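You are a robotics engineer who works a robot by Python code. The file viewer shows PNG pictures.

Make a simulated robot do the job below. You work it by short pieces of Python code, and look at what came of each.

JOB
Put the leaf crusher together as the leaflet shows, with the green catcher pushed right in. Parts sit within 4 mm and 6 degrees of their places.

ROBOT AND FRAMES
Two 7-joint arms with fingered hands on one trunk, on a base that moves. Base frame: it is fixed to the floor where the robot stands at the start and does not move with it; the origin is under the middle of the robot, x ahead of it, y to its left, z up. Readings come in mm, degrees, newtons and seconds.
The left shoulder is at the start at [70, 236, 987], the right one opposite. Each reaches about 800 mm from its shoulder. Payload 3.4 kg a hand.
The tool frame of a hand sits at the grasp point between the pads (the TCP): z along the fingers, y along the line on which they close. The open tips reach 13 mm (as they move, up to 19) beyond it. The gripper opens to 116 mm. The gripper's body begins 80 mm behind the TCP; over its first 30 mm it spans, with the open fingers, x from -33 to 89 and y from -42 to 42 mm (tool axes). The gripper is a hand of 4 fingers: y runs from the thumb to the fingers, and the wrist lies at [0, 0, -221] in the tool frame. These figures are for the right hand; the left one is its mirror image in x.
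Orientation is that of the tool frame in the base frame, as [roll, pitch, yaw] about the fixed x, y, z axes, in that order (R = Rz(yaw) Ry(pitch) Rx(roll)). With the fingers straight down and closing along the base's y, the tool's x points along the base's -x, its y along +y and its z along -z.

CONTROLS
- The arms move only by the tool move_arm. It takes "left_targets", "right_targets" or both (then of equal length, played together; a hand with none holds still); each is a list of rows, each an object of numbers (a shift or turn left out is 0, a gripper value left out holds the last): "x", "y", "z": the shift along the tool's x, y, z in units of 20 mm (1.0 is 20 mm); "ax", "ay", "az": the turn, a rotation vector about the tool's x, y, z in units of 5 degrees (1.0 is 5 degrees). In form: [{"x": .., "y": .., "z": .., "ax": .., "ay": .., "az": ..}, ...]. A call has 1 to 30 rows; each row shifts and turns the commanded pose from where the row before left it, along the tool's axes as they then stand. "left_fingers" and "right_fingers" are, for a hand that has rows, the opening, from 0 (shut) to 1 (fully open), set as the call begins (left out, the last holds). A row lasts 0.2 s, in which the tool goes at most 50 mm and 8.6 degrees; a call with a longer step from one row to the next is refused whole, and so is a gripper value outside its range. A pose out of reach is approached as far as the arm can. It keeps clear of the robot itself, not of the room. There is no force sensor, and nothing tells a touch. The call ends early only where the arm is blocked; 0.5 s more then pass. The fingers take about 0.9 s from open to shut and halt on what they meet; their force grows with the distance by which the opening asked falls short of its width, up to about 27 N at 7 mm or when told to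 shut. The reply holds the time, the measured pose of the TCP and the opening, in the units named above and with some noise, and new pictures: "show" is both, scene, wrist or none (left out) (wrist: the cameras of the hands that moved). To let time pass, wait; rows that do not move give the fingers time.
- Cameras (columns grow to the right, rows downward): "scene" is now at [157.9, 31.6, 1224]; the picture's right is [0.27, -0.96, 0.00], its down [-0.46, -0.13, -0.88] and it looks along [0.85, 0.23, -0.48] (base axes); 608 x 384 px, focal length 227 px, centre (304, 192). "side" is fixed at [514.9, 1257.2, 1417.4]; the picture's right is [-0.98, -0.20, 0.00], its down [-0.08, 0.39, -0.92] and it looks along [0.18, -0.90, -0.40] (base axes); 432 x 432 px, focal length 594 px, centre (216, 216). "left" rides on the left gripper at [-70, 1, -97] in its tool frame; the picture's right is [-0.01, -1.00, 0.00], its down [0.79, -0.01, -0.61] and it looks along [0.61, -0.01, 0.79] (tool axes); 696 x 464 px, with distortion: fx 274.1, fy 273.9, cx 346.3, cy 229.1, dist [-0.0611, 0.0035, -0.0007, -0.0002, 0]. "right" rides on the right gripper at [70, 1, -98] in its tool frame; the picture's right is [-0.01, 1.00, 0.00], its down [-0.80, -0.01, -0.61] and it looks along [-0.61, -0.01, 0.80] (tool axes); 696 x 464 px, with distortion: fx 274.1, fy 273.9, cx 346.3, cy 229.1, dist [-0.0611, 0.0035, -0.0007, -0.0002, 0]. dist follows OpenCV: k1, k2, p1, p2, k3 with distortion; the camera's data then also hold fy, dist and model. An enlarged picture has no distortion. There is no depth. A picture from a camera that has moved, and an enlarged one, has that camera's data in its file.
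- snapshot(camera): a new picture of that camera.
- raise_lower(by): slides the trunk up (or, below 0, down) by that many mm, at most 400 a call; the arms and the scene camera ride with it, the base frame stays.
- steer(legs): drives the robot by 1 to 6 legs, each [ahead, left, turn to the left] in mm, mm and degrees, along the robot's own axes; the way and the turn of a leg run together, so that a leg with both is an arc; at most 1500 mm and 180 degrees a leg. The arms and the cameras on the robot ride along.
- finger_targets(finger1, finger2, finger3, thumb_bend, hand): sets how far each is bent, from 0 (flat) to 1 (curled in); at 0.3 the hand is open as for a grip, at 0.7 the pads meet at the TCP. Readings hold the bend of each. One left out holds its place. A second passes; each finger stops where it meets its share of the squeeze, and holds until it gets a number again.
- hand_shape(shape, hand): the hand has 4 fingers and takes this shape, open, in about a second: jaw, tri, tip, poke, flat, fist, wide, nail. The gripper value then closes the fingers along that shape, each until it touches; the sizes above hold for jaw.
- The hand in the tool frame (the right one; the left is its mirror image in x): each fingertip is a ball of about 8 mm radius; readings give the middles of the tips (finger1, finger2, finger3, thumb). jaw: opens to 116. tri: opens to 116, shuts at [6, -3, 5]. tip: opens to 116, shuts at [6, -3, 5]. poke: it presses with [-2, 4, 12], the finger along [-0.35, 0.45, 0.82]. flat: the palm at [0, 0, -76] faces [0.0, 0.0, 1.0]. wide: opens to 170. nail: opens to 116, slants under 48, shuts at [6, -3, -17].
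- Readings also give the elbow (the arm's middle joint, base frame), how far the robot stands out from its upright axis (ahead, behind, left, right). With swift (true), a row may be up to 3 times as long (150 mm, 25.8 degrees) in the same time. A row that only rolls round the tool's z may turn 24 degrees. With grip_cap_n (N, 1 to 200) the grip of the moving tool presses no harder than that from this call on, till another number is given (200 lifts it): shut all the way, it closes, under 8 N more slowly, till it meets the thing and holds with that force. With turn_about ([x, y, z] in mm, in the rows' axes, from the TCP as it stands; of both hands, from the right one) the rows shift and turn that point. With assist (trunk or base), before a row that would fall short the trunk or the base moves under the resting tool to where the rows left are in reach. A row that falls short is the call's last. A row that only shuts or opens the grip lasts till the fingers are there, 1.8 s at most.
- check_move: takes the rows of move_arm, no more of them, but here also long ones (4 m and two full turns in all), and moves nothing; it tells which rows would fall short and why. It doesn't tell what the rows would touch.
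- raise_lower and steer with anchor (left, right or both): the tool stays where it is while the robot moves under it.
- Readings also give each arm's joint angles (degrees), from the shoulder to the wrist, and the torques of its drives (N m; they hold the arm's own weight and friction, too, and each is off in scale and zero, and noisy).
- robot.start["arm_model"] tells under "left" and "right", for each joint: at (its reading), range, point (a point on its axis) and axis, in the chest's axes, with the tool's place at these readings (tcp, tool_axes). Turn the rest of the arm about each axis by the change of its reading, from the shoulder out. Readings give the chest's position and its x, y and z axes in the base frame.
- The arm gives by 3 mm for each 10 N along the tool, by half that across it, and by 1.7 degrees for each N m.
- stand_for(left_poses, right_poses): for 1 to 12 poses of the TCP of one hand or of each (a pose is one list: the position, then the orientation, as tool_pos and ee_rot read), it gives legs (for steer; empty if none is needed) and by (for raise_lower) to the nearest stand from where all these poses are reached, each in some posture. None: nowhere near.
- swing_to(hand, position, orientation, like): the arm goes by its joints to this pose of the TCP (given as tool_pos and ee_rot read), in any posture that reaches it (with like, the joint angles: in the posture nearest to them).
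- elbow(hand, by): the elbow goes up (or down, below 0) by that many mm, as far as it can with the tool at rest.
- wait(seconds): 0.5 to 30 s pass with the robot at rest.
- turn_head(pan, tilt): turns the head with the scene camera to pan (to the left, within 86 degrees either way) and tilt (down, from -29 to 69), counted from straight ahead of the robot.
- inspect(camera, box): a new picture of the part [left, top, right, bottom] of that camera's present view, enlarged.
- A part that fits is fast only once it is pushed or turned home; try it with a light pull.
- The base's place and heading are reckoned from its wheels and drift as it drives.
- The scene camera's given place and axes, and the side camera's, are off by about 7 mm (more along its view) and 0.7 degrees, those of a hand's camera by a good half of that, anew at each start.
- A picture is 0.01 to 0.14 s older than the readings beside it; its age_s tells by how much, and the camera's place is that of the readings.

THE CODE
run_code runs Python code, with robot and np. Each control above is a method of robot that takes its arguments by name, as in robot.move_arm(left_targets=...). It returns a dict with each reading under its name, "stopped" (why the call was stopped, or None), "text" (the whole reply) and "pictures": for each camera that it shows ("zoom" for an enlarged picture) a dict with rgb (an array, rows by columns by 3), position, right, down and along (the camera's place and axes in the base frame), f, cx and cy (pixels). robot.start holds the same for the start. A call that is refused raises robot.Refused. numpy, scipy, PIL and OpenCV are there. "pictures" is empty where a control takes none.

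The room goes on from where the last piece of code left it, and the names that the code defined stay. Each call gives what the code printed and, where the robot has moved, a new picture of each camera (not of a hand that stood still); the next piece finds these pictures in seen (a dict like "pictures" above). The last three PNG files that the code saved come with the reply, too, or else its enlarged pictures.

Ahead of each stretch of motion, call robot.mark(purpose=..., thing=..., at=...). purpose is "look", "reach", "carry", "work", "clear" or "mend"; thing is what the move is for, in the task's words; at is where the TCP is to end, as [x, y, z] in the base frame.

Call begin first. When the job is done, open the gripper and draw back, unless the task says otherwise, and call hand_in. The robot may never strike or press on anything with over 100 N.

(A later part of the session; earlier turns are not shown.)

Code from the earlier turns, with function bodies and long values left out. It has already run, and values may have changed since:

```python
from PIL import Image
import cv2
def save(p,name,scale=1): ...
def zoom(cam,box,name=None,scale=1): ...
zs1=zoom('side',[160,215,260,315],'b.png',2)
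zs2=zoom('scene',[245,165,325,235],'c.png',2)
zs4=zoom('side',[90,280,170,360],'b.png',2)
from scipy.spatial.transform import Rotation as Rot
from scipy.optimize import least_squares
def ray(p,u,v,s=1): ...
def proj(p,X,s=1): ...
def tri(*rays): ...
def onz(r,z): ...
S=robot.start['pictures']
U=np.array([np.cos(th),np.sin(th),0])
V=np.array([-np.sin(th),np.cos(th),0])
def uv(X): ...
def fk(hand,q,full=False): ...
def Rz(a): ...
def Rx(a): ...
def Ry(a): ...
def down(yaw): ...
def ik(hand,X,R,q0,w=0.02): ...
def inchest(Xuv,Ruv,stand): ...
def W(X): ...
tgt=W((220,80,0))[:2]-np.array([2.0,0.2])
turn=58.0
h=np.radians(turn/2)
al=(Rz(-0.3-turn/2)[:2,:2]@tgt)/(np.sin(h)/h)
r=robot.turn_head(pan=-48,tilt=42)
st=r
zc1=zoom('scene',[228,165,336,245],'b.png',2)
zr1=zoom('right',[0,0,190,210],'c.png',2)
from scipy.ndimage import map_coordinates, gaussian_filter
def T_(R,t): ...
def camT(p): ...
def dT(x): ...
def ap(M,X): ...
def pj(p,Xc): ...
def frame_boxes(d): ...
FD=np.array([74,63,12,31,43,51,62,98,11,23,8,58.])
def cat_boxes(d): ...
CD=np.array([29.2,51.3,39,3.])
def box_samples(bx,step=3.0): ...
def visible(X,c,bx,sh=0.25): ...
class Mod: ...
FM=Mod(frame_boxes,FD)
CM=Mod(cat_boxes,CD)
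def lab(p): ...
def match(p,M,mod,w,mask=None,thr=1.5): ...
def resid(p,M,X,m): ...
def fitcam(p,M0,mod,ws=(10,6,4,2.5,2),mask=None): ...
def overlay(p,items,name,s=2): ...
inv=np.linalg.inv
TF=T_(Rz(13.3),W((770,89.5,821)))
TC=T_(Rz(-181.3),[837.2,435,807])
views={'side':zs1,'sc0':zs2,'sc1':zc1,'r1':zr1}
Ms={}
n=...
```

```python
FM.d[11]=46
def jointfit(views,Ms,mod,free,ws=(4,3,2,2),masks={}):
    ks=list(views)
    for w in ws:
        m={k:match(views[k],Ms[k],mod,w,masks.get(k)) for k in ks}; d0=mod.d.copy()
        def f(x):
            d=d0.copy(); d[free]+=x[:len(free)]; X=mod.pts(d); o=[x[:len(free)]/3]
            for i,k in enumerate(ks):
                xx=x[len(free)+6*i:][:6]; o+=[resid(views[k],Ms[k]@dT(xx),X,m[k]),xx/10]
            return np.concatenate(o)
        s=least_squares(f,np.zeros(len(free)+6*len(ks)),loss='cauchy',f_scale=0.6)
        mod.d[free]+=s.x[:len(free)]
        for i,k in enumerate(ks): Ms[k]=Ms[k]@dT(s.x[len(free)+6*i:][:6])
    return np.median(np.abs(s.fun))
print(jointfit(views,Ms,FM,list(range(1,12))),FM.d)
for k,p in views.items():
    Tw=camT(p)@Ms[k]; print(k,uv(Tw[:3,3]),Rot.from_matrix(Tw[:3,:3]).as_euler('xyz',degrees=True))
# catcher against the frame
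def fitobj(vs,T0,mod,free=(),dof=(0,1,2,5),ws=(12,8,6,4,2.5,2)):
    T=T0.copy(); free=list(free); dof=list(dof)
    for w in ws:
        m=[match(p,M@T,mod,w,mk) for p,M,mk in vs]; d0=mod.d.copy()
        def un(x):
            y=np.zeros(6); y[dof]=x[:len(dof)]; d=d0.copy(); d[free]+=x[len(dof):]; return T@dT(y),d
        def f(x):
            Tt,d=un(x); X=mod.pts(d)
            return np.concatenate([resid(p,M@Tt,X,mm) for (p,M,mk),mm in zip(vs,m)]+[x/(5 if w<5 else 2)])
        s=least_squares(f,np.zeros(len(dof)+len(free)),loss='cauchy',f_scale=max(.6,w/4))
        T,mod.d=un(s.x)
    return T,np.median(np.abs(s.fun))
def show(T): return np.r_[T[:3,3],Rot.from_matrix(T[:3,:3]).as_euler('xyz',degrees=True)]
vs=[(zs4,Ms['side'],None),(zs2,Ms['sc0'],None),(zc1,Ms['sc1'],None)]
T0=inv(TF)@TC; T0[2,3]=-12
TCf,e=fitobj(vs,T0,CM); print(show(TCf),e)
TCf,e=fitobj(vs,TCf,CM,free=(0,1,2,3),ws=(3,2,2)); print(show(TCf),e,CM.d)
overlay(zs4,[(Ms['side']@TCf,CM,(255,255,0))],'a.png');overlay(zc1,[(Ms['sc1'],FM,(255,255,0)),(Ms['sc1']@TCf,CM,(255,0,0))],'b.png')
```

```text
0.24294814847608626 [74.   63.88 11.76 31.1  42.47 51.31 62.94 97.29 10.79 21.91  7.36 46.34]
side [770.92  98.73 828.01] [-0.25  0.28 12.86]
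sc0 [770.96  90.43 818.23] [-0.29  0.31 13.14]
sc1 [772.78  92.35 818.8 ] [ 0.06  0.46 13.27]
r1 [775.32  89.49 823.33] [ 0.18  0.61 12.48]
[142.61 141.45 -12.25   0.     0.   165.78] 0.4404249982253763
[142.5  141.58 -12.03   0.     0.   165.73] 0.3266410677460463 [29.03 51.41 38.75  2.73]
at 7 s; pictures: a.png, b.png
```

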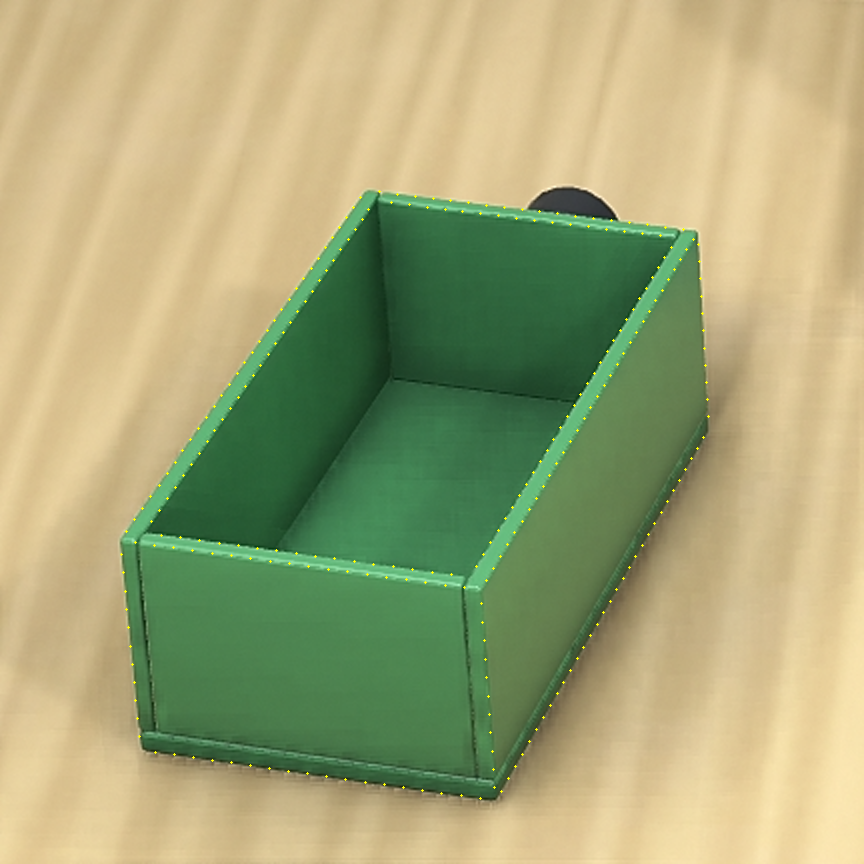

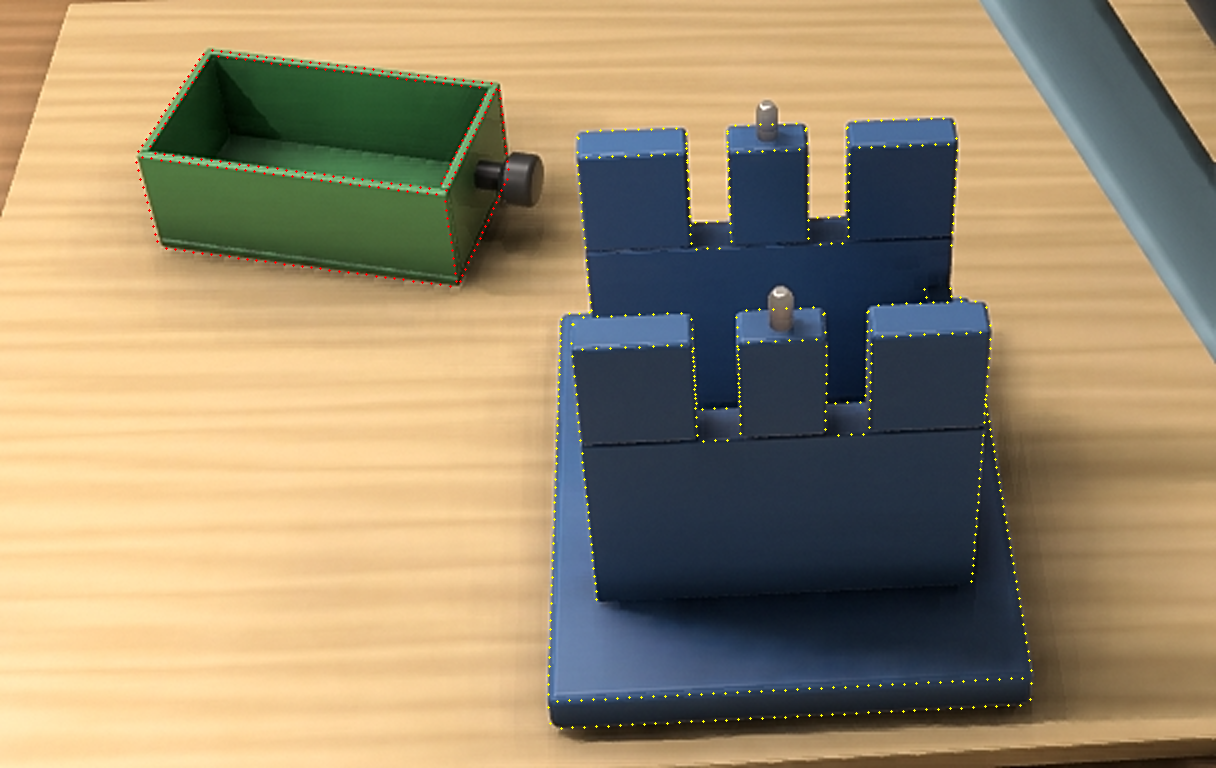

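```python
from scipy.spatial.transform import Slerp
def toolT(r,h='right'): return T_(Rot.from_euler('xyz',r[h+'_ee_rot'],degrees=True).as_matrix(),r[h+'_tool_pos'])
def rows_from(Ts):
    rows=[]
    for A,B in zip(Ts[:-1],Ts[1:]):
        D=inv(A)@B; t=D[:3,3]/20; w=np.degrees(Rot.from_matrix(D[:3,:3]).as_rotvec())/5
        rows.append(dict(x=float(t[0]),y=float(t[1]),z=float(t[2]),ax=float(w[0]),ay=float(w[1]),az=float(w[2])))
    return rows
def path(Ts,v=38,w=7.5,blend=0.0,ease=True):
    # dense polyline in pose, optionally rounded at the corners, resampled to rows
    Pp=[Ts[0][:3,3]];Q=[Rot.from_matrix(Ts[0][:3,:3]).as_quat()]
    for A,B in zip(Ts[:-1],Ts[1:]):
        ang=np.degrees(Rot.from_matrix(A[:3,:3].T@B[:3,:3]).magnitude())
        n=max(2,int(20*max(np.linalg.norm(B[:3,3]-A[:3,3])/v,ang/w)))
        sl=Slerp([0,1],Rot.from_matrix([A[:3,:3],B[:3,:3]]))
        for s in np.linspace(0,1,n+1)[1:]:
            Pp.append(A[:3,3]*(1-s)+B[:3,3]*s); q=sl(s).as_quat(); Q.append(q if q@Q[-1]>0 else -q)
    Z=np.c_[np.array(Pp),np.array(Q)]
    k=int(blend*20)
    if k>0:
        k=min(k,len(Z)-1)
        Zp=np.r_[2*Z[0]-Z[k:0:-1],Z,2*Z[-1]-Z[-2:-k-2:-1]]
        Z=np.stack([np.convolve(Zp[:,i],np.ones(2*k+1)/(2*k+1),'valid') for i in range(7)],1)
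    L=(len(Z)-1)/20; n=max(1,int(np.ceil(L))+(2 if ease and L>1 else 0))
    sp=np.ones(n)
    if ease and n>=4: sp[0]=sp[-1]=0.35; sp[1]=sp[-2]=0.75
    s=np.r_[0,np.cumsum(sp)]/sp.sum()*(len(Z)-1)
    Zs=np.stack([np.interp(s,np.arange(len(Z)),Z[:,i]) for i in range(7)],1)
    return [T_(Rot.from_quat(z[3:]).as_matrix(),z[:3]) for z in Zs]
CMD=None; LOG=[]
def go(Ts,fingers=None,v=38,w=7.5,blend=0,check=False,start=None,**kw):
    global st,CMD
    T0=start if start is not None else (CMD if CMD is not None else toolT(st))
    rows=rows_from(path([T0]+list(Ts),v,w,blend))
    if check:
        print(len(rows),robot.check_move(right_targets=rows[:30])['text']); return
    for i in range(0,len(rows),30):
        a=dict(right_targets=rows[i:i+30],**kw)
        if fingers is not None and i==0: a['right_fingers']=float(fingers)
        st=robot.move_arm(**a)
        if st['stopped']: print('STOPPED',st['stopped']); CMD=None; break
    else: CMD=Ts[-1].copy()
    D=inv(Ts[-1])@toolT(st)
    print('t',st['time_s'],'rows',len(rows),'err(tool axes)',show(D),'open',st['right_opening'],'q',st['right_joint angles'])
    return st
def Tr(x=0,y=0,z=0): return T_(np.eye(3),[x,y,z])
TF=T_(Rz(12.9),W((774,91,821)))
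PITCH=25
Rg=Rz(90)@Ry(PITCH)@Rx(180)
G_cat=T_(Rg,np.array([0,27.5,21.5])-5*Rg[:,2])   # tool in catcher frame
Tg=TF@TCf@G_cat; Tpre=Tr(z=25)@Tg@Tr(z=-55)
print(show(Tg),show(Tpre))
go([Tpre,Tg],check=True)
```

```text
[838.89 406.84 835.   180.    25.   -91.37] [838.33 383.6  909.85 180.    25.   -91.37]
16 every row is in reach
right fingertips at the last pose, as now bent (base frame): [[773.0, 394.0, 823.0], [774.0, 428.0, 839.0], [906.0, 425.0, 839.0], [905.0, 391.0, 823.0]]
at 7 s; pictures: scene, side
```

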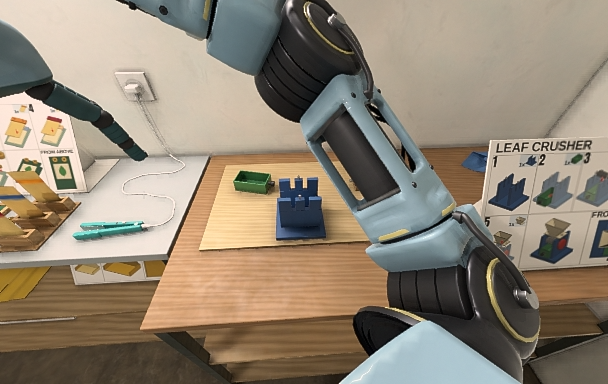

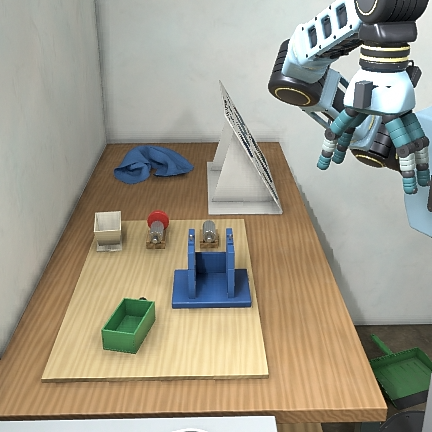

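```python
go([Tpre],fingers=0.75)
print(st['text'])
zr2=zoom('right',[170,90,530,330],'a.png',2)
```

```text
t 10.2 rows 14 err(tool axes) [-0.53 -0.96 -0.14 -0.13 -0.1  -0.07] open 87.7 q [102.4, 72.8, -98.6, 86.0, -78.8, 69.4, 70.6]
time_s: 10.2
left_tool_pos: [200.6, 663.7, 1225.7]
left_ee_rot: [-179.9, -0.2, -122.5]
left_opening: 115.9
left_shape: jaw
left_bend: [0.3, 0.3, 0.3, 0.3]
left_fingertips: [[-19.3, 65.9, 5.0], [19.8, 65.8, 4.8], [18.9, -65.3, 5.8], [-18.9, -66.2, 4.9]]
left_joint angles: [156.7, 28.2, -137.6, 57.9, -40.4, 115.1, -73.6]
left_joint torques: [9.62, -3.68, 2.68, -4.84, -0.02, -0.07, -0.07]
left_elbow: [0.2, 468.7, 1298.4]
right_tool_pos: [839.3, 384.0, 910.2]
right_ee_rot: [179.9, 25.1, -91.3]
right_opening: 87.7
right_shape: jaw
right_bend: [0.4, 0.4, 0.4, 0.4]
right_fingertips: [[20.0, 51.9, 5.3], [-18.3, 52.0, 5.2], [-18.6, -51.9, 5.1], [19.3, -52.5, 4.5]]
right_joint angles: [102.4, 72.8, -98.6, 86.0, -78.8, 69.4, 70.6]
right_joint torques: [9.98, -1.07, 6.15, -0.48, 0.12, -0.44, 0.02]
right_elbow: [698.0, 8.7, 1094.2]
right joints allow a turn about the tool's z of: [100.0, -240.0]
trunk travel left (down, up): [-584.0, 356.0]
robot x, y, heading: [191.1, 125.2, 57.7]
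stands out: [623.0, 263.0, 413.0, 555.0]
chest position: [201.2, 127.7, 1078.2]
chest axes: [[0.5379, 0.843, -0.0081], [-0.8429, 0.538, 0.0063], [0.0096, 0.0035, 0.9999]]
head pan, tilt: [-47.9, 41.9]
at 10 s; pictures: scene, right, side, a.png
```

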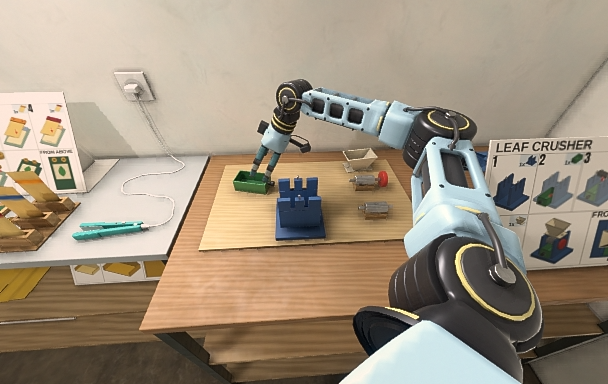

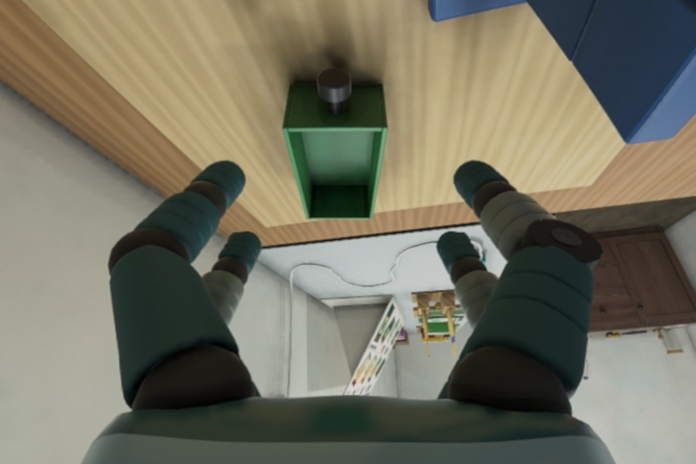

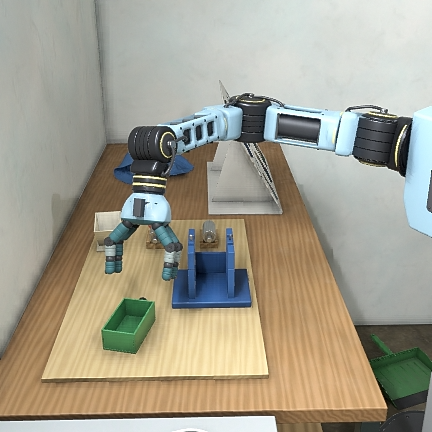

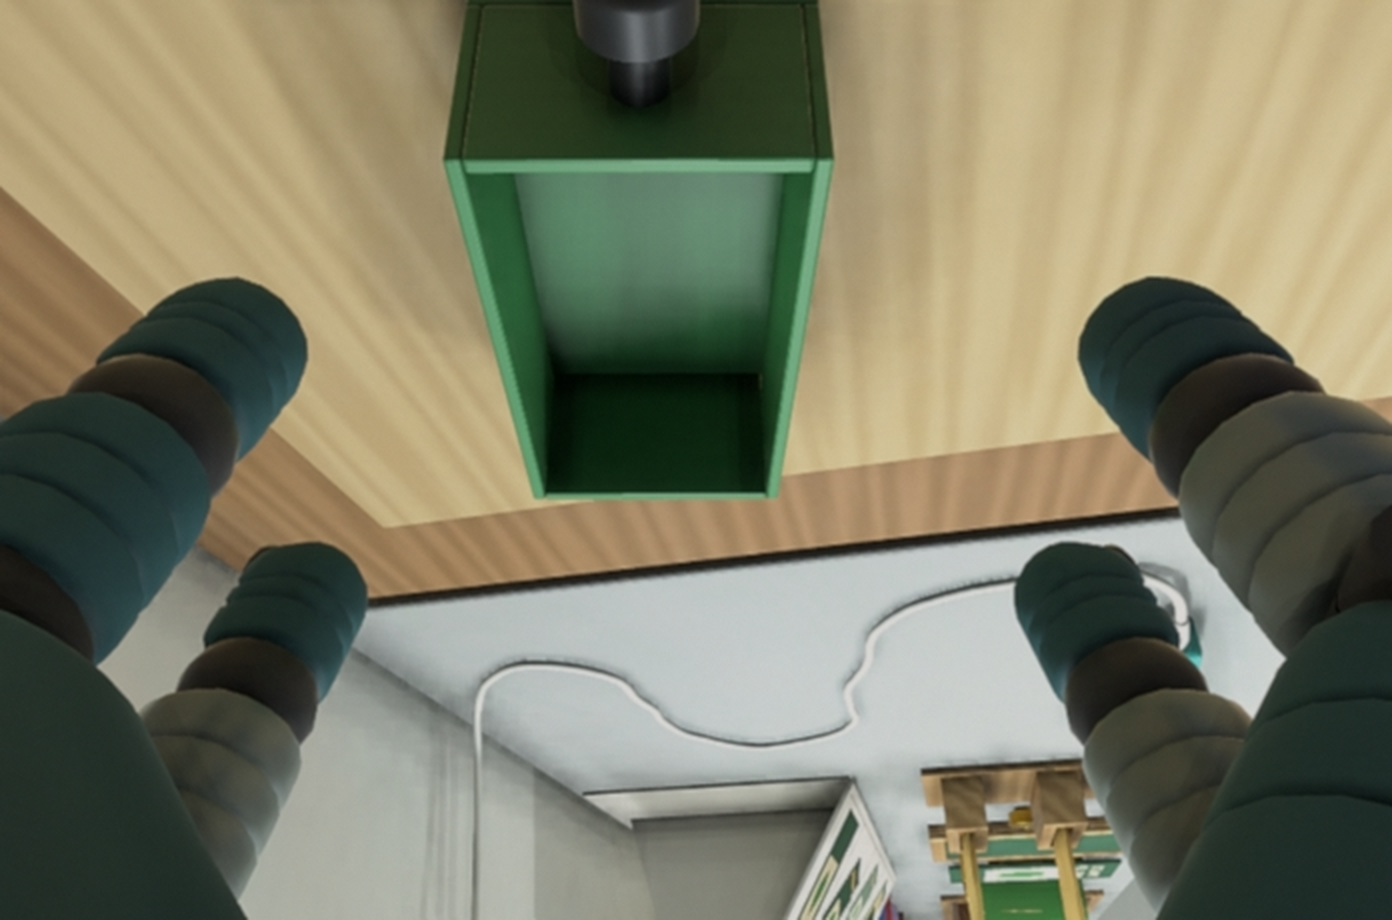

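```python
s1=robot.snapshot(camera='right'); Tt=toolT(s1)
CT0=inv(Tt)@camT(s1['pictures']['right']); print('cam in tool',show(CT0))
zf2=zoom('right',[200,0,696,240]); 
def sphere_outline(c,r,camc,n=40):
    d=c-camc; L=np.linalg.norm(d); d=d/L; e1=np.cross(d,[0,1,0.01]); e1/=np.linalg.norm(e1); e2=np.cross(d,e1)
    a=np.linspace(0,2*np.pi,n,endpoint=False); rr=r*np.sqrt(1-(r/L)**2)
    return c-d*r*r/L+rr*(np.cos(a)[:,None]*e1+np.sin(a)[:,None]*e2)
tips=np.array(s1['right_fingertips']); print(tips)
out=np.concatenate([sphere_outline(t,8,CT0[:3,3]) for t in tips])
Mc,e,n=fitcam(zr2,inv(camT(zr2))@TF@TCf,CM,ws=(20,14,10,6,4,2.5,2)); print(show(camT(zr2)@Mc),show(TF@TCf),e,n)
overlay(zr2,[(Mc,CM,(255,255,0)),(inv(CT0),out,(255,0,0))],'a.png')
overlay(zf2,[(Mc,CM,(255,255,0)),(Mc@inv(TCf),FM,(255,0,0))],'b.png')
zs6=zoom('side',[95,195,195,295],'c.png',2)
```

```text
Traceback (most recent call last):
  File "code16", line 2, in <module>
    s1=robot.snapshot(camera='right'); Tt=toolT(s1)
                                          ~~~~~^^^^
  File "code14", line 3, in toolT
    def toolT(r,h='right'): return T_(Rot.from_euler('xyz',r[h+'_ee_rot'],degrees=True).as_matrix(),r[h+'_tool_pos'])
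                                                           ~^^^^^^^^^^^^^
KeyError: 'right_ee_rot'
at 10 s; pictures: none, as the robot has not moved
```

```python
print(s1.keys()); Tt=toolT(st)
CT0=inv(Tt)@camT(s1['pictures']['right']); print('cam in tool',show(CT0), show(inv(toolT(robot.start))@camT(S['right'])),show(inv(Tt)@camT(zr2)))
zf2=zoom('right',[200,0,696,240]); 
def sphere_outline(c,r,camc,n=40):
    d=c-camc; L=np.linalg.norm(d); d=d/L; e1=np.cross(d,[0,1,0.01]); e1/=np.linalg.norm(e1); e2=np.cross(d,e1)
    a=np.linspace(0,2*np.pi,n,endpoint=False); rr=r*np.sqrt(1-(r/L)**2)
    return c-d*r*r/L+rr*(np.cos(a)[:,None]*e1+np.sin(a)[:,None]*e2)
tips=np.array(st['right_fingertips']); print(tips)
out=np.concatenate([sphere_outline(t,8,CT0[:3,3]) for t in tips])
Mc,e,n=fitcam(zr2,inv(camT(zr2))@TF@TCf,CM,ws=(20,14,10,6,4,2.5,2)); print(show(camT(zr2)@Mc),show(TF@TCf),e,n)
overlay(zr2,[(Mc,CM,(255,255,0)),(inv(CT0),out,(255,0,0))],'a.png')
overlay(zf2,[(Mc,CM,(255,255,0)),(Mc@inv(TCf),FM,(255,0,0))],'b.png')
zs6=zoom('side',[95,195,195,295],'c.png',2)
```

```text
dict_keys(['stopped', 'text', 'taken', 'pictures'])
cam in tool [ 71.28   0.97 -96.88 -37.36   0.04  90.65] [ 69.73   0.63 -97.02 -37.19  -0.07  90.53] [ 71.28   0.97 -96.88 -37.36   0.04  90.65]
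[[ 20.   51.9   5.3]
 [-18.3  52.    5.2]
 [-18.6 -51.9   5.1]
 [ 19.3 -52.5   4.5]]
[846.16 435.89 810.72   0.15  -0.21 178.36] [839.6  436.44 808.97   0.     0.   178.63] 0.2928436721633547 228
at 10 s; pictures: a.png, b.png, c.png
```

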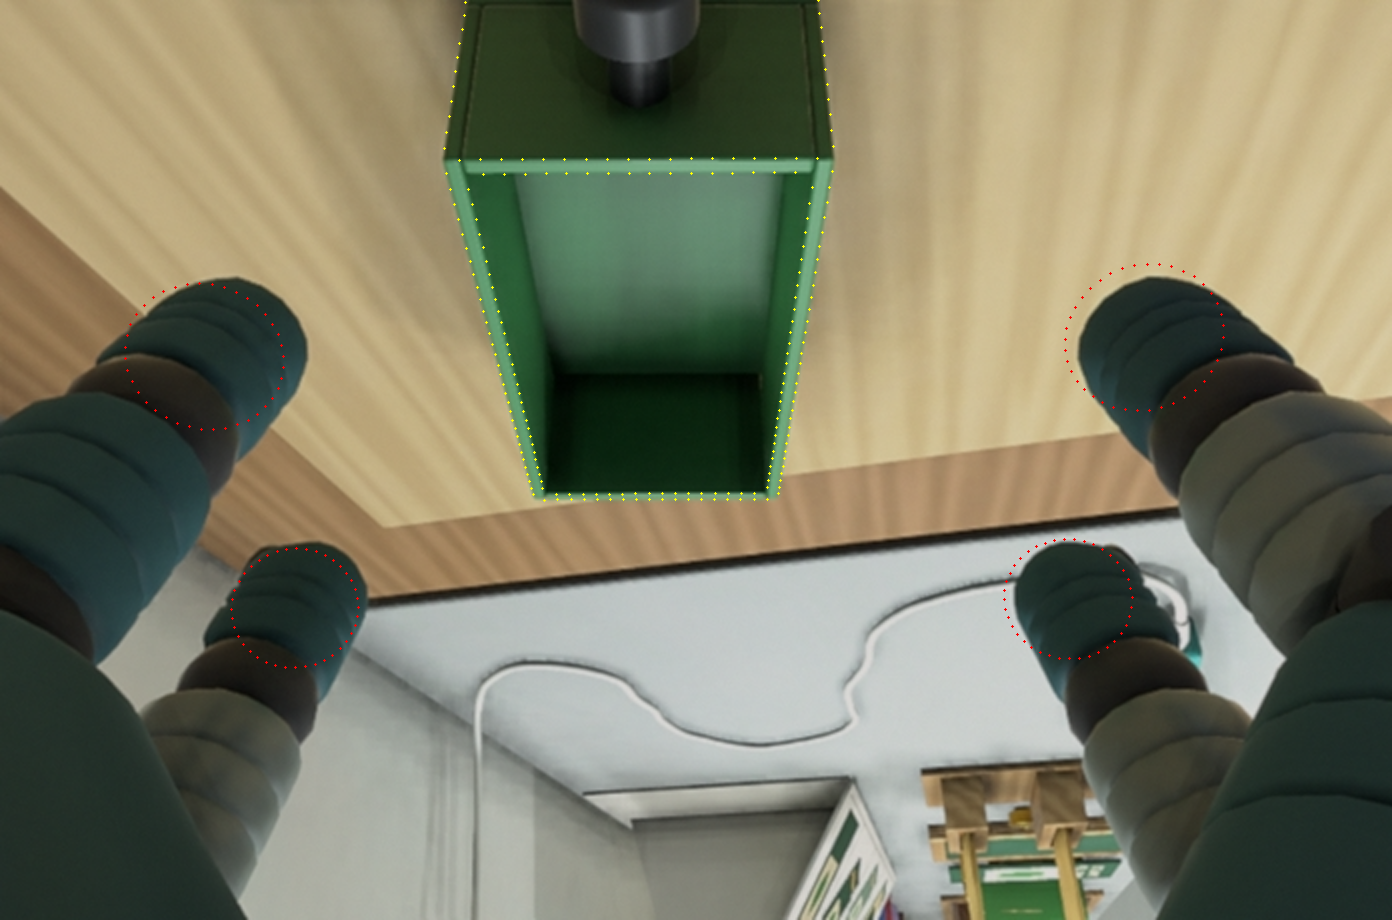

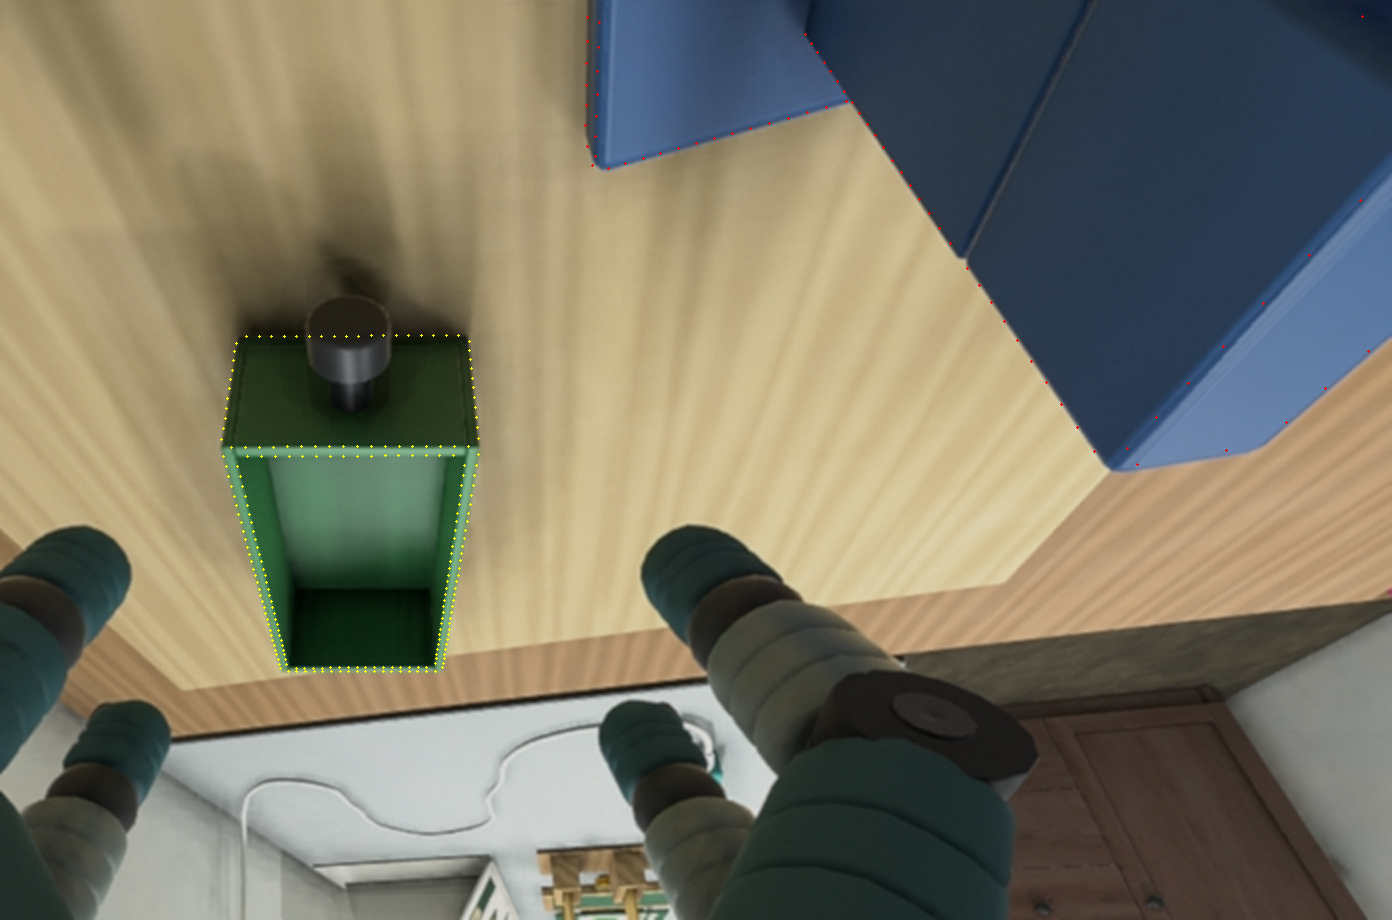

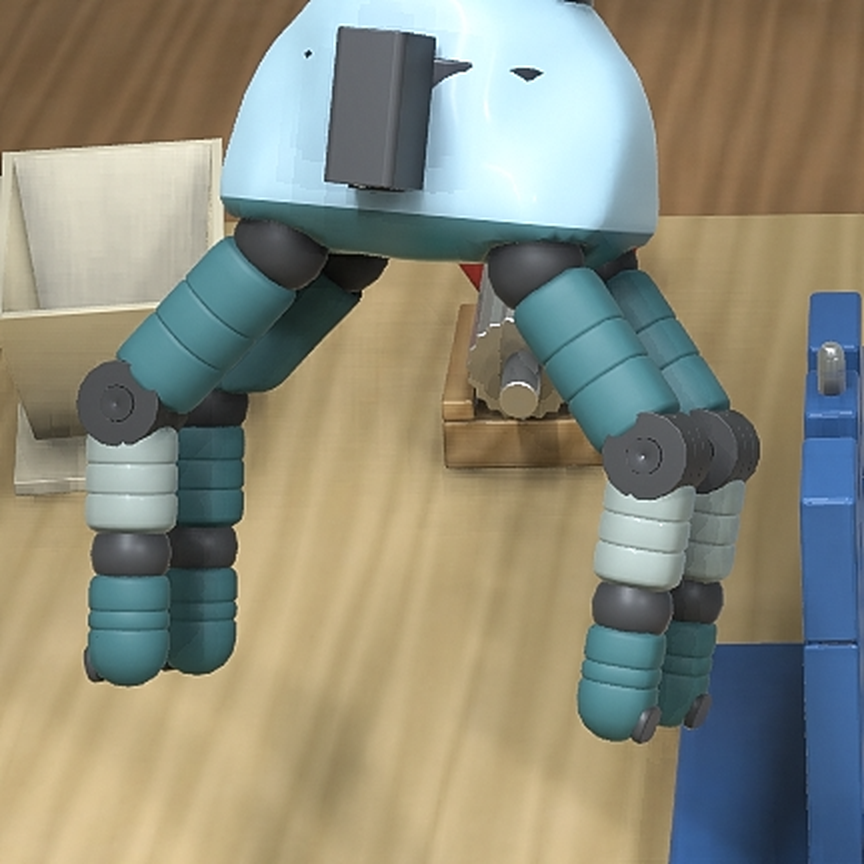

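```python
CTs=[CT0,inv(toolT(robot.start))@camT(S['right']),inv(toolT(r))@camT(zr1)]
print([show(c) for c in CTs])
def avgT(L): return T_(Rot.from_matrix([c[:3,:3] for c in L]).mean().as_matrix(),np.mean([c[:3,3] for c in L],0))
dcam=np.array([0,-1.4,0])
TCw=Tr(*(Tt[:3,:3]@dcam))@camT(zr2)@Mc
yaw=show(TCw)[5]; TCw=T_(Rz(yaw),TCw[:3,3]); print(show(TCw))
Tg=TCw@G_cat
robot.mark(purpose='reach',thing='green catcher',at=Tg[:3,3].round().tolist())
go([Tg],v=25,show='wrist')
CTs.append(inv(toolT(st))@camT(st['pictures']['right'])); print(show(CTs[-1]))
zr3=zoom('right',[150,80,550,347])
Mc3,e,n=fitcam(zr3,inv(camT(zr3))@Tr(*(-Tt[:3,:3]@dcam))@TCw,CM,ws=(14,10,6,4,2.5,2)); print(show(camT(zr3)@Mc3),e,n)
print('catcher in tool',show(Tr(*dcam)@avgT(CTs)@Mc3),'wanted',show(inv(G_cat)))
overlay(zr3,[(Mc3,CM,(255,255,0))],'a.png')
zs6=zoom('side',[85,260,195,370],'c.png',2)
```

```text
[array([ 71.28,   0.97, -96.88, -37.36,   0.04,  90.65]), array([ 69.73,   0.63, -97.02, -37.19,  -0.07,  90.53]), array([ 70.5 ,  -2.  , -97.95, -37.42,   0.14,  90.51])]
[847.56 435.86 810.72   0.     0.   178.36]
t 12.7 rows 6 err(tool axes) [-0.48  1.42  0.17 -0.09 -0.2  -0.4 ] open 87.7 q [95.8, 67.2, -103.7, 79.9, -77.5, 58.1, 67.7]
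[ 70.67  -0.77 -96.91 -37.39  -0.03  90.61]
[846.86 436.44 809.03   0.16  -0.31 178.33] 0.13417186692692792 259
catcher in tool [ -15.03   -1.63   37.55 -154.59    0.23   90.53] wanted [ -15.84    0.     36.11 -155.      0.     90.  ]
at 13 s; pictures: scene, right, side, a.png, c.png
```

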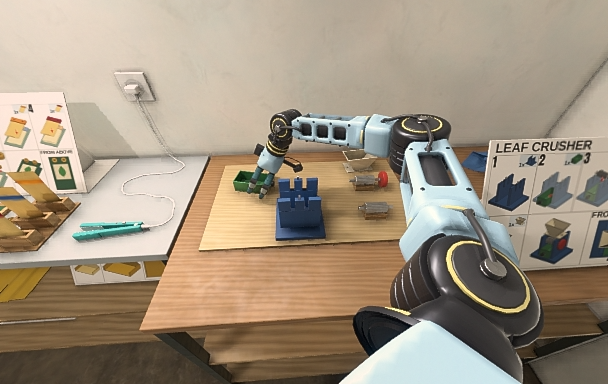

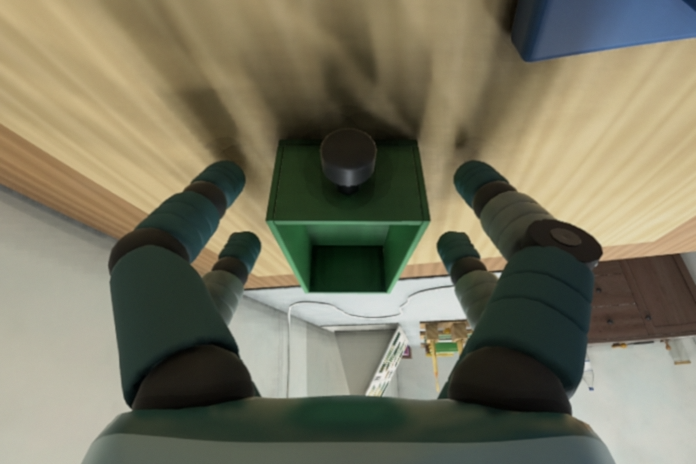

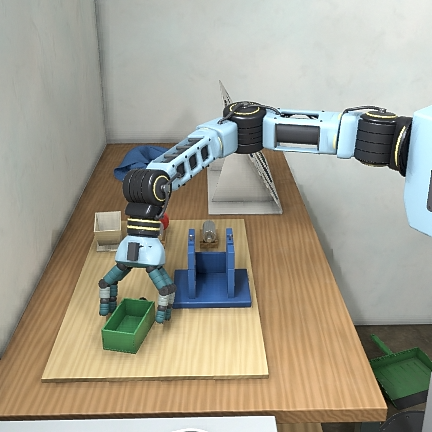

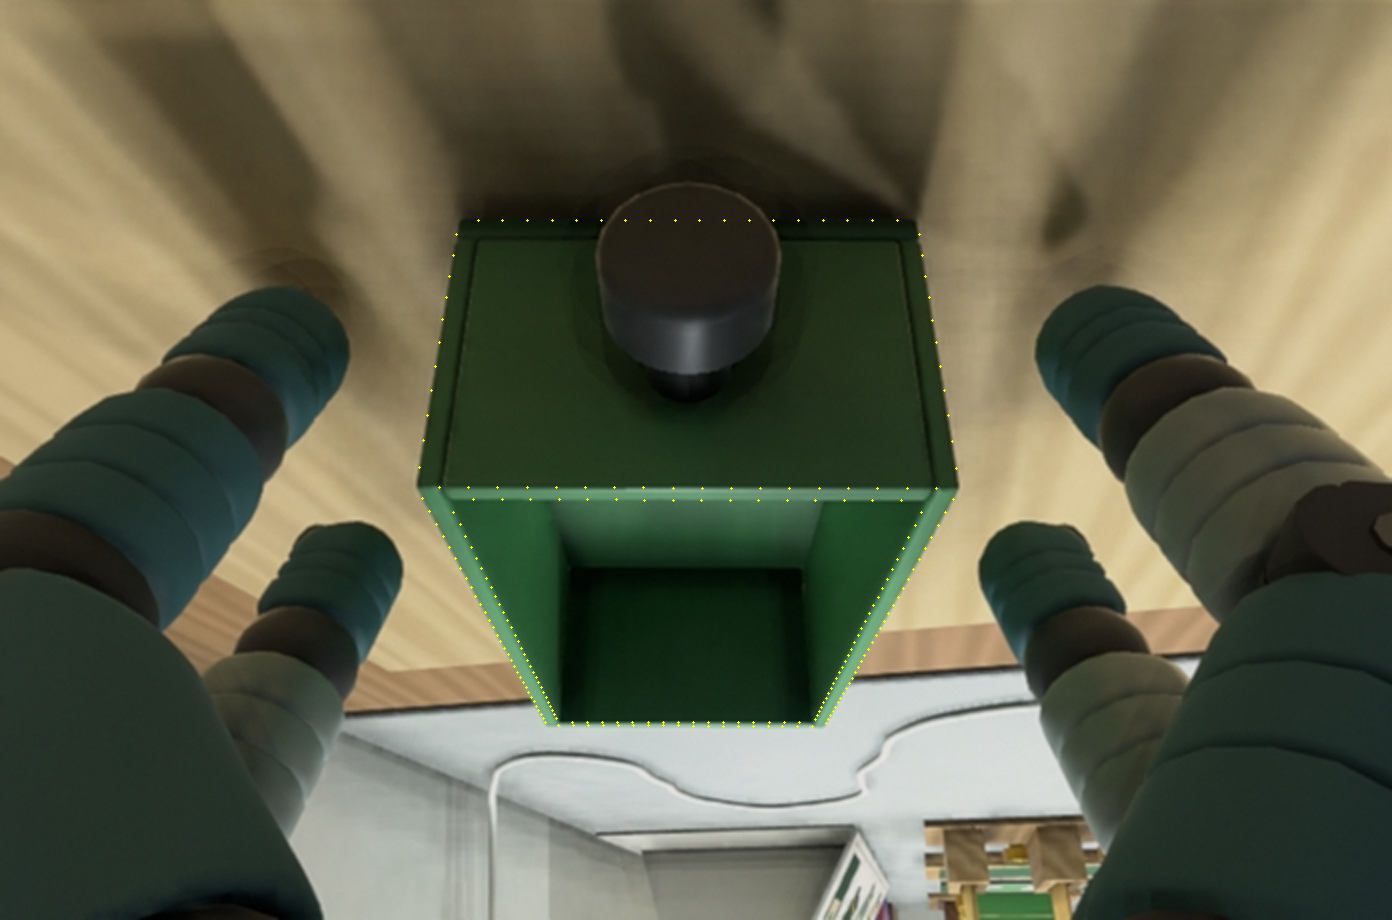

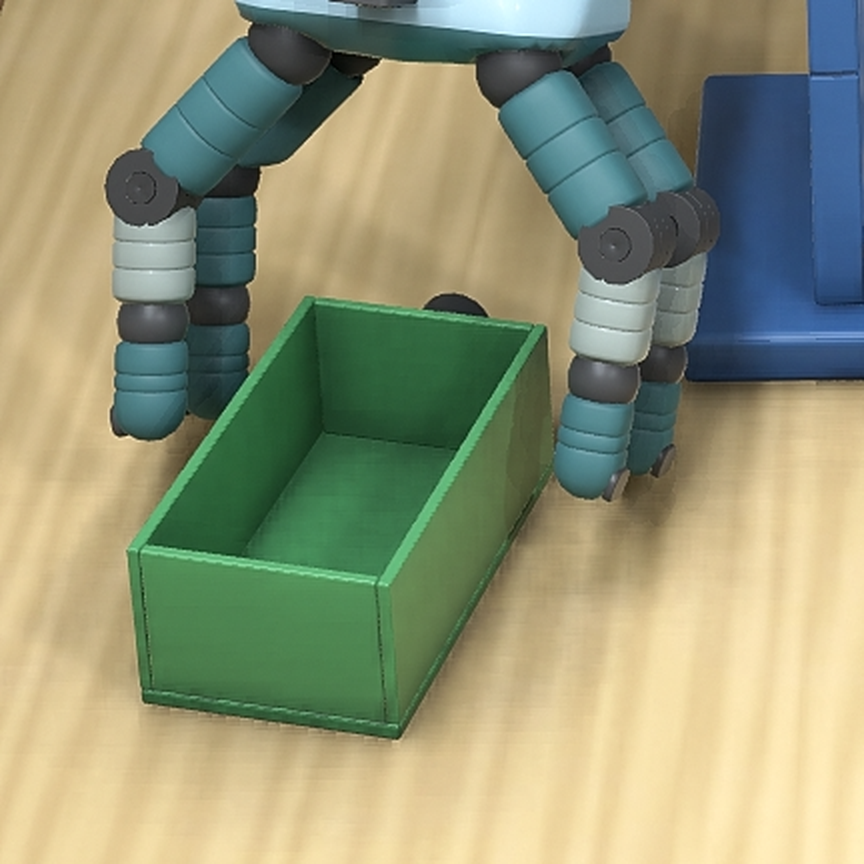

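```python
st=robot.move_arm(right_targets=[{}],right_fingers=0.0,grip_cap_n=18,show='wrist')
print(st['stopped'],st['right_opening'],st['right_fingertips'],st['right_bend'],st['right_tool_pos'])
CTs.append(inv(toolT(st))@camT(st['pictures']['right'])); print(show(CTs[-1]), st['pictures']['right']['position'],zr3['position'])
zr4=zoom('right',[150,80,550,347])
Mc4,e,n=fitcam(zr4,Mc3,CM,ws=(10,6,4,2.5,2)); print(show(camT(zr4)@Mc4),e,n)
print('catcher in tool',show(Tr(*dcam)@avgT(CTs)@Mc4),'wanted',show(inv(G_cat)))
overlay(zr4,[(Mc4,CM,(255,255,0))],'a.png')
```

```text
None 52.8 [[18.4, 35.5, 5.4], [-18.8, 35.3, 4.4], [-18.7, -34.1, 4.2], [19.5, -32.8, 4.1]] [0.51, 0.51, 0.52, 0.52] [845.4, 406.8, 836.7]
[ 70.67  -0.96 -96.91 -37.4    0.05  90.56] [843.8 301.6 894.3] [843.7 301.6 894.4]
[845.86 436.07 809.22   0.3    0.05 177.62] 0.15511905533868692 260
catcher in tool [ -14.79   -0.68   37.17 -154.46   -0.43   90.97] wanted [ -15.84    0.     36.11 -155.      0.     90.  ]
at 15 s; pictures: scene, right, side, a.png
```

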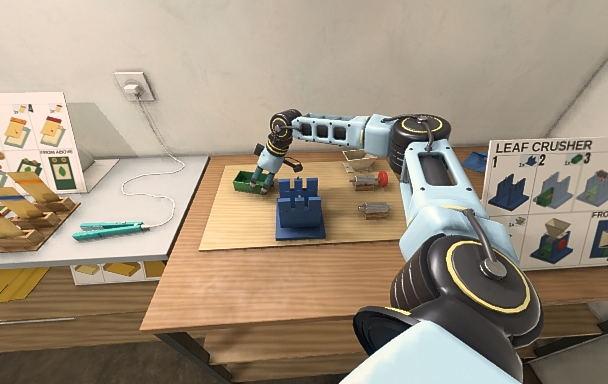

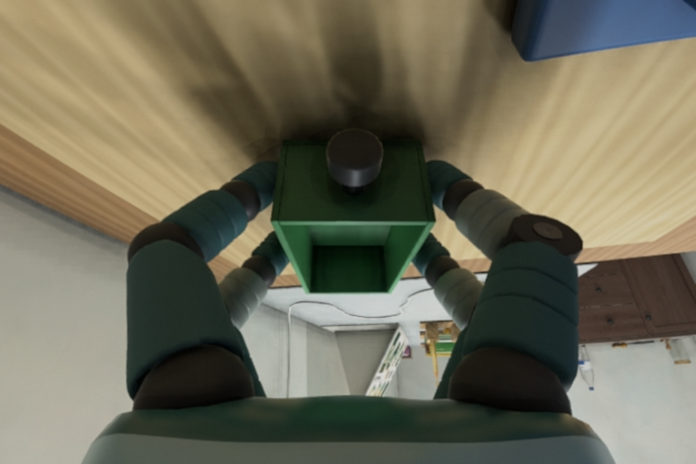

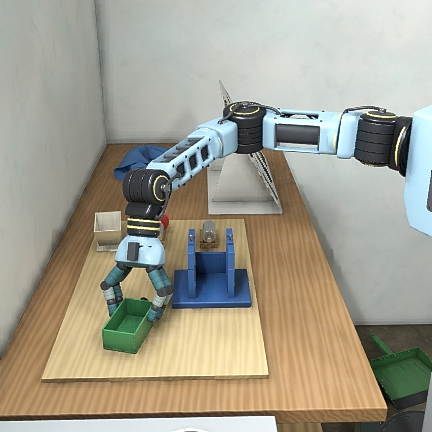

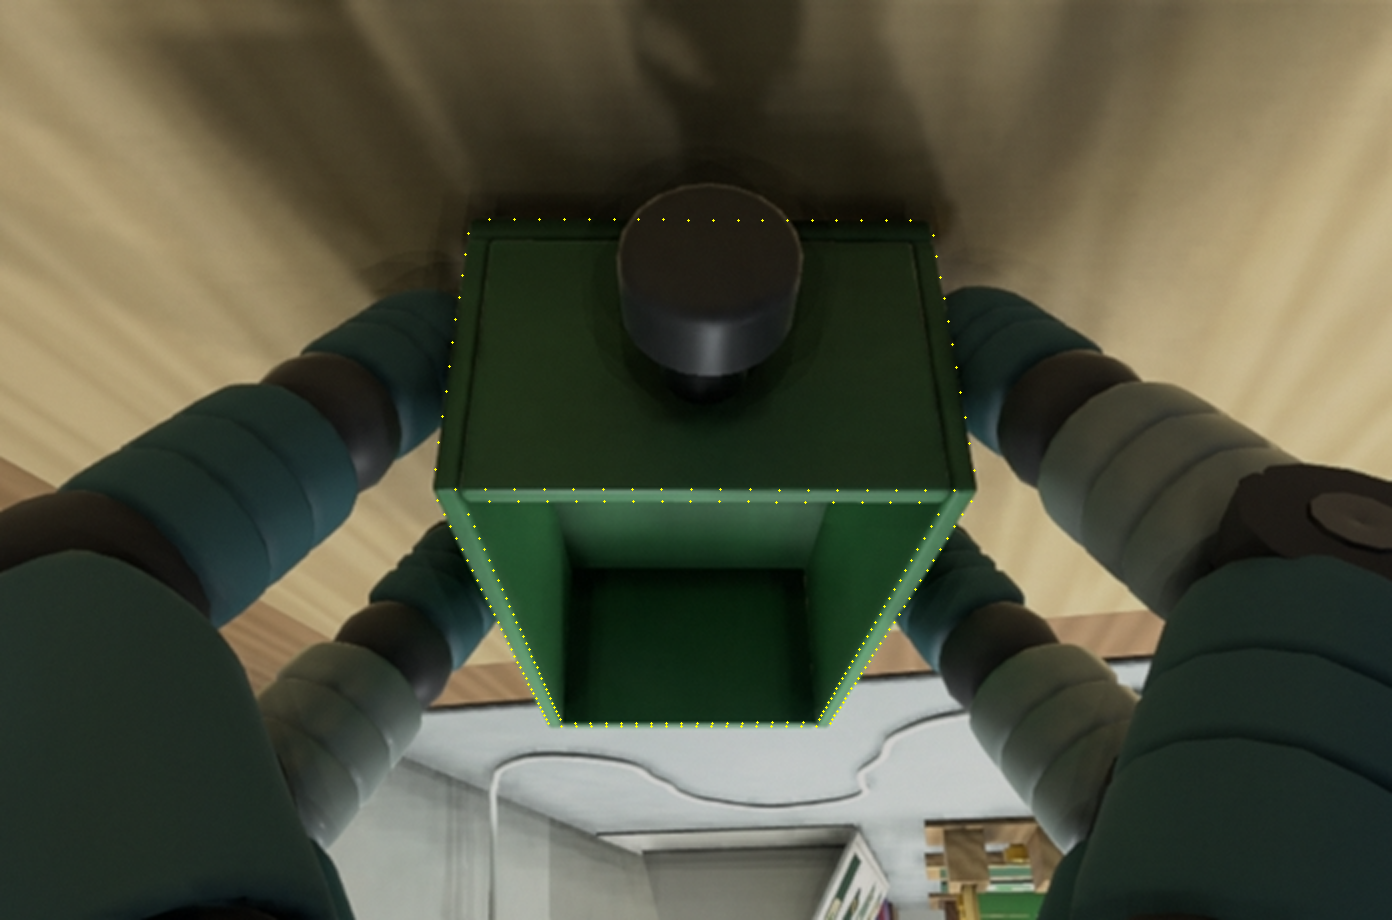

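```python
CT=T_(avgT(CTs)[:3,:3],[70.4,0.8,-97.4])       # nominal camera in tool
def tool_from_cam(p): return camT(p)@inv(CT)
TFw=Tr(*(Tt[:3,:3]@dcam))@camT(zr3)@Mc3@inv(TCf); print(show(TFw),uv(TFw[:3,3]))
TF=T_(Rz(12.7),[*TFw[:2,3],821.5])
Hc=Tr(*dcam)@CT@Mc4   # catcher in tool
print(show(Hc))
Gc=inv(Hc)
c_now=inv(TF)@CMD@Hc; print(show(c_now))
def Cpose(a,b,z,yaw):   # pose of the grasp point of the catcher
    return TF@T_(Rz(yaw),[a,b,z])@Tr(y=-29)@Gc
g0=ap(c_now,[0,29,0]); y0=show(c_now)[5]
wps=[Tr(z=30)@CMD,Cpose(g0[0]-30,g0[1]+35,35,y0+45),Cpose(60,175,35,y0+110),Cpose(8,175,18,345),Cpose(0,165,7,360)]
pp=path([CMD]+wps,v=38,w=7.8,blend=1.5)
cor=np.array([[a,b,0] for a in (-29,29) for b in (-51.4,51.4)])
for T in pp[::2]:
    Q=ap(inv(TF)@T@Hc,cor); print(np.round(show(inv(TF)@T)[:3]),'min b',Q[:,1].min().round(),'z',Q[:,2].min().round(1))
go(wps,w=7.8,blend=1.5,check=True)
```

```text
[740.15 267.18 822.1   -0.08   0.34  12.6 ] [781.76  89.75 822.1 ]
[ -14.96    0.55   36.9  -154.46   -0.43   90.97]
[141.22 140.62 -11.87   0.55  -0.02 164.6 ]
[135. 112.  15.] min b 83.0 z -12.4
[132. 116.  37.] min b 89.0 z 9.9
[123. 126.  52.] min b 103.0 z 24.5
[112. 139.  58.] min b 108.0 z 30.5
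[102. 149.  61.] min b 114.0 z 34.4
[ 92. 156.  62.] min b 119.0 z 35.0
[ 81. 163.  62.] min b 126.0 z 35.0
[ 71. 169.  62.] min b 136.0 z 35.0
[ 60. 175.  61.] min b 138.0 z 34.3
[ 49. 176.  58.] min b 120.0 z 31.3
[ 37. 176.  54.] min b 105.0 z 27.6
[ 25. 176.  51.] min b 94.0 z 23.9
[ 14. 176.  47.] min b 90.0 z 20.1
[  4. 171.  40.] min b 86.0 z 12.9
[ -1. 165.  34.] min b 85.0 z 7.0
28 right hand would fall short: row 13, 14, 15, 16, 17, 18, 19, 20, 21, 22, 23, 24, 25, 26 (row 13: the arm is stretched; short by 2.0 mm and 3.0 degrees; another posture of the arm reaches the last pose; with assist the robot looks for a place from which the rows are in reach)
right fingertips at the last pose, as now bent (base frame): [[734.0, 452.0, 843.0], [741.0, 419.0, 860.0], [674.0, 402.0, 860.0], [667.0, 436.0, 843.0]]
at 15 s; pictures: scene, side
```

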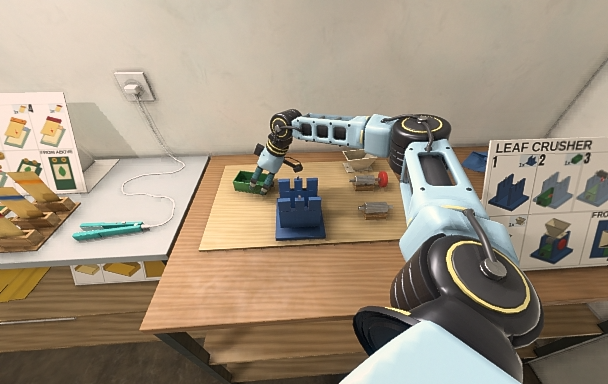

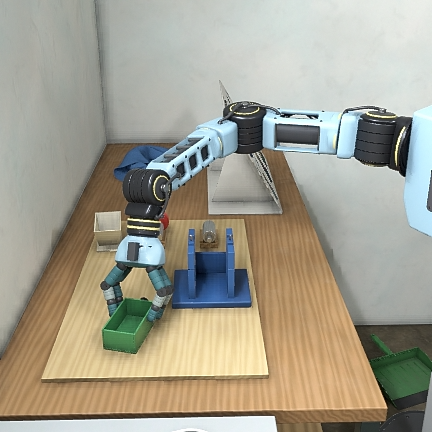

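```python
wps=[Tr(z=28)@CMD@T_(np.eye(3),[0,0,0]),Cpose(85,130,32,y0+35),Cpose(10,145,32,y0+100),Cpose(-8,166,18,335),Cpose(0,163,7,360)]
pp=path([CMD]+wps,v=38,w=7.8,blend=1.5)
sh=np.array([436,50,1078])
for T in pp[::2]:
    Q=ap(inv(TF)@T@Hc,cor); print(np.round(show(inv(TF)@T)[:3]),'min b',Q[:,1].min().round(),'z',Q[:,2].min().round(1),'wrist',np.linalg.norm(ap(T,[0,0,-221])-sh).round(),'cam',ap(inv(TF)@T,[80,0,-80]).round())
go(wps,w=7.8,blend=1.5,check=True)
```

```text
[135. 112.  15.] min b 83.0 z -12.4 wrist 487.0 cam [108.   9.  54.]
[128. 115.  37.] min b 88.0 z 9.2 wrist 487.0 cam [110.  10.  75.]
[109. 122.  51.] min b 98.0 z 24.2 wrist 492.0 cam [117.  15.  90.]
[ 88. 129.  57.] min b 98.0 z 30.3 wrist 500.0 cam [124.  28.  95.]
[ 70. 133.  59.] min b 98.0 z 32.0 wrist 509.0 cam [131.  46.  97.]
[ 52. 137.  59.] min b 100.0 z 32.0 wrist 519.0 cam [134.  69.  97.]
[ 34. 141.  59.] min b 104.0 z 32.0 wrist 526.0 cam [131.  97.  97.]
[ 17. 145.  59.] min b 111.0 z 31.8 wrist 532.0 cam [122. 128.  96.]
[  8. 149.  57.] min b 112.0 z 29.9 wrist 541.0 cam [114. 160.  94.]
[  3. 154.  54.] min b 97.0 z 26.9 wrist 549.0 cam [103. 193.  91.]
[ -1. 158.  51.] min b 87.0 z 23.8 wrist 553.0 cam [ 85. 222.  88.]
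[ -5. 163.  48.] min b 81.0 z 20.8 wrist 552.0 cam [ 61. 247.  85.]
[ -7. 166.  44.] min b 80.0 z 16.9 wrist 547.0 cam [ 34. 264.  81.]
[ -4. 165.  38.] min b 80.0 z 10.7 wrist 537.0 cam [ 10. 270.  75.]
[ -1. 163.  34.] min b 83.0 z 7.0 wrist 529.0 cam [ -3. 270.  72.]
28 every row is in reach
right fingertips at the last pose, as now bent (base frame): [[734.0, 450.0, 843.0], [742.0, 417.0, 860.0], [675.0, 400.0, 860.0], [667.0, 434.0, 844.0]]
at 15 s; pictures: scene, side
```

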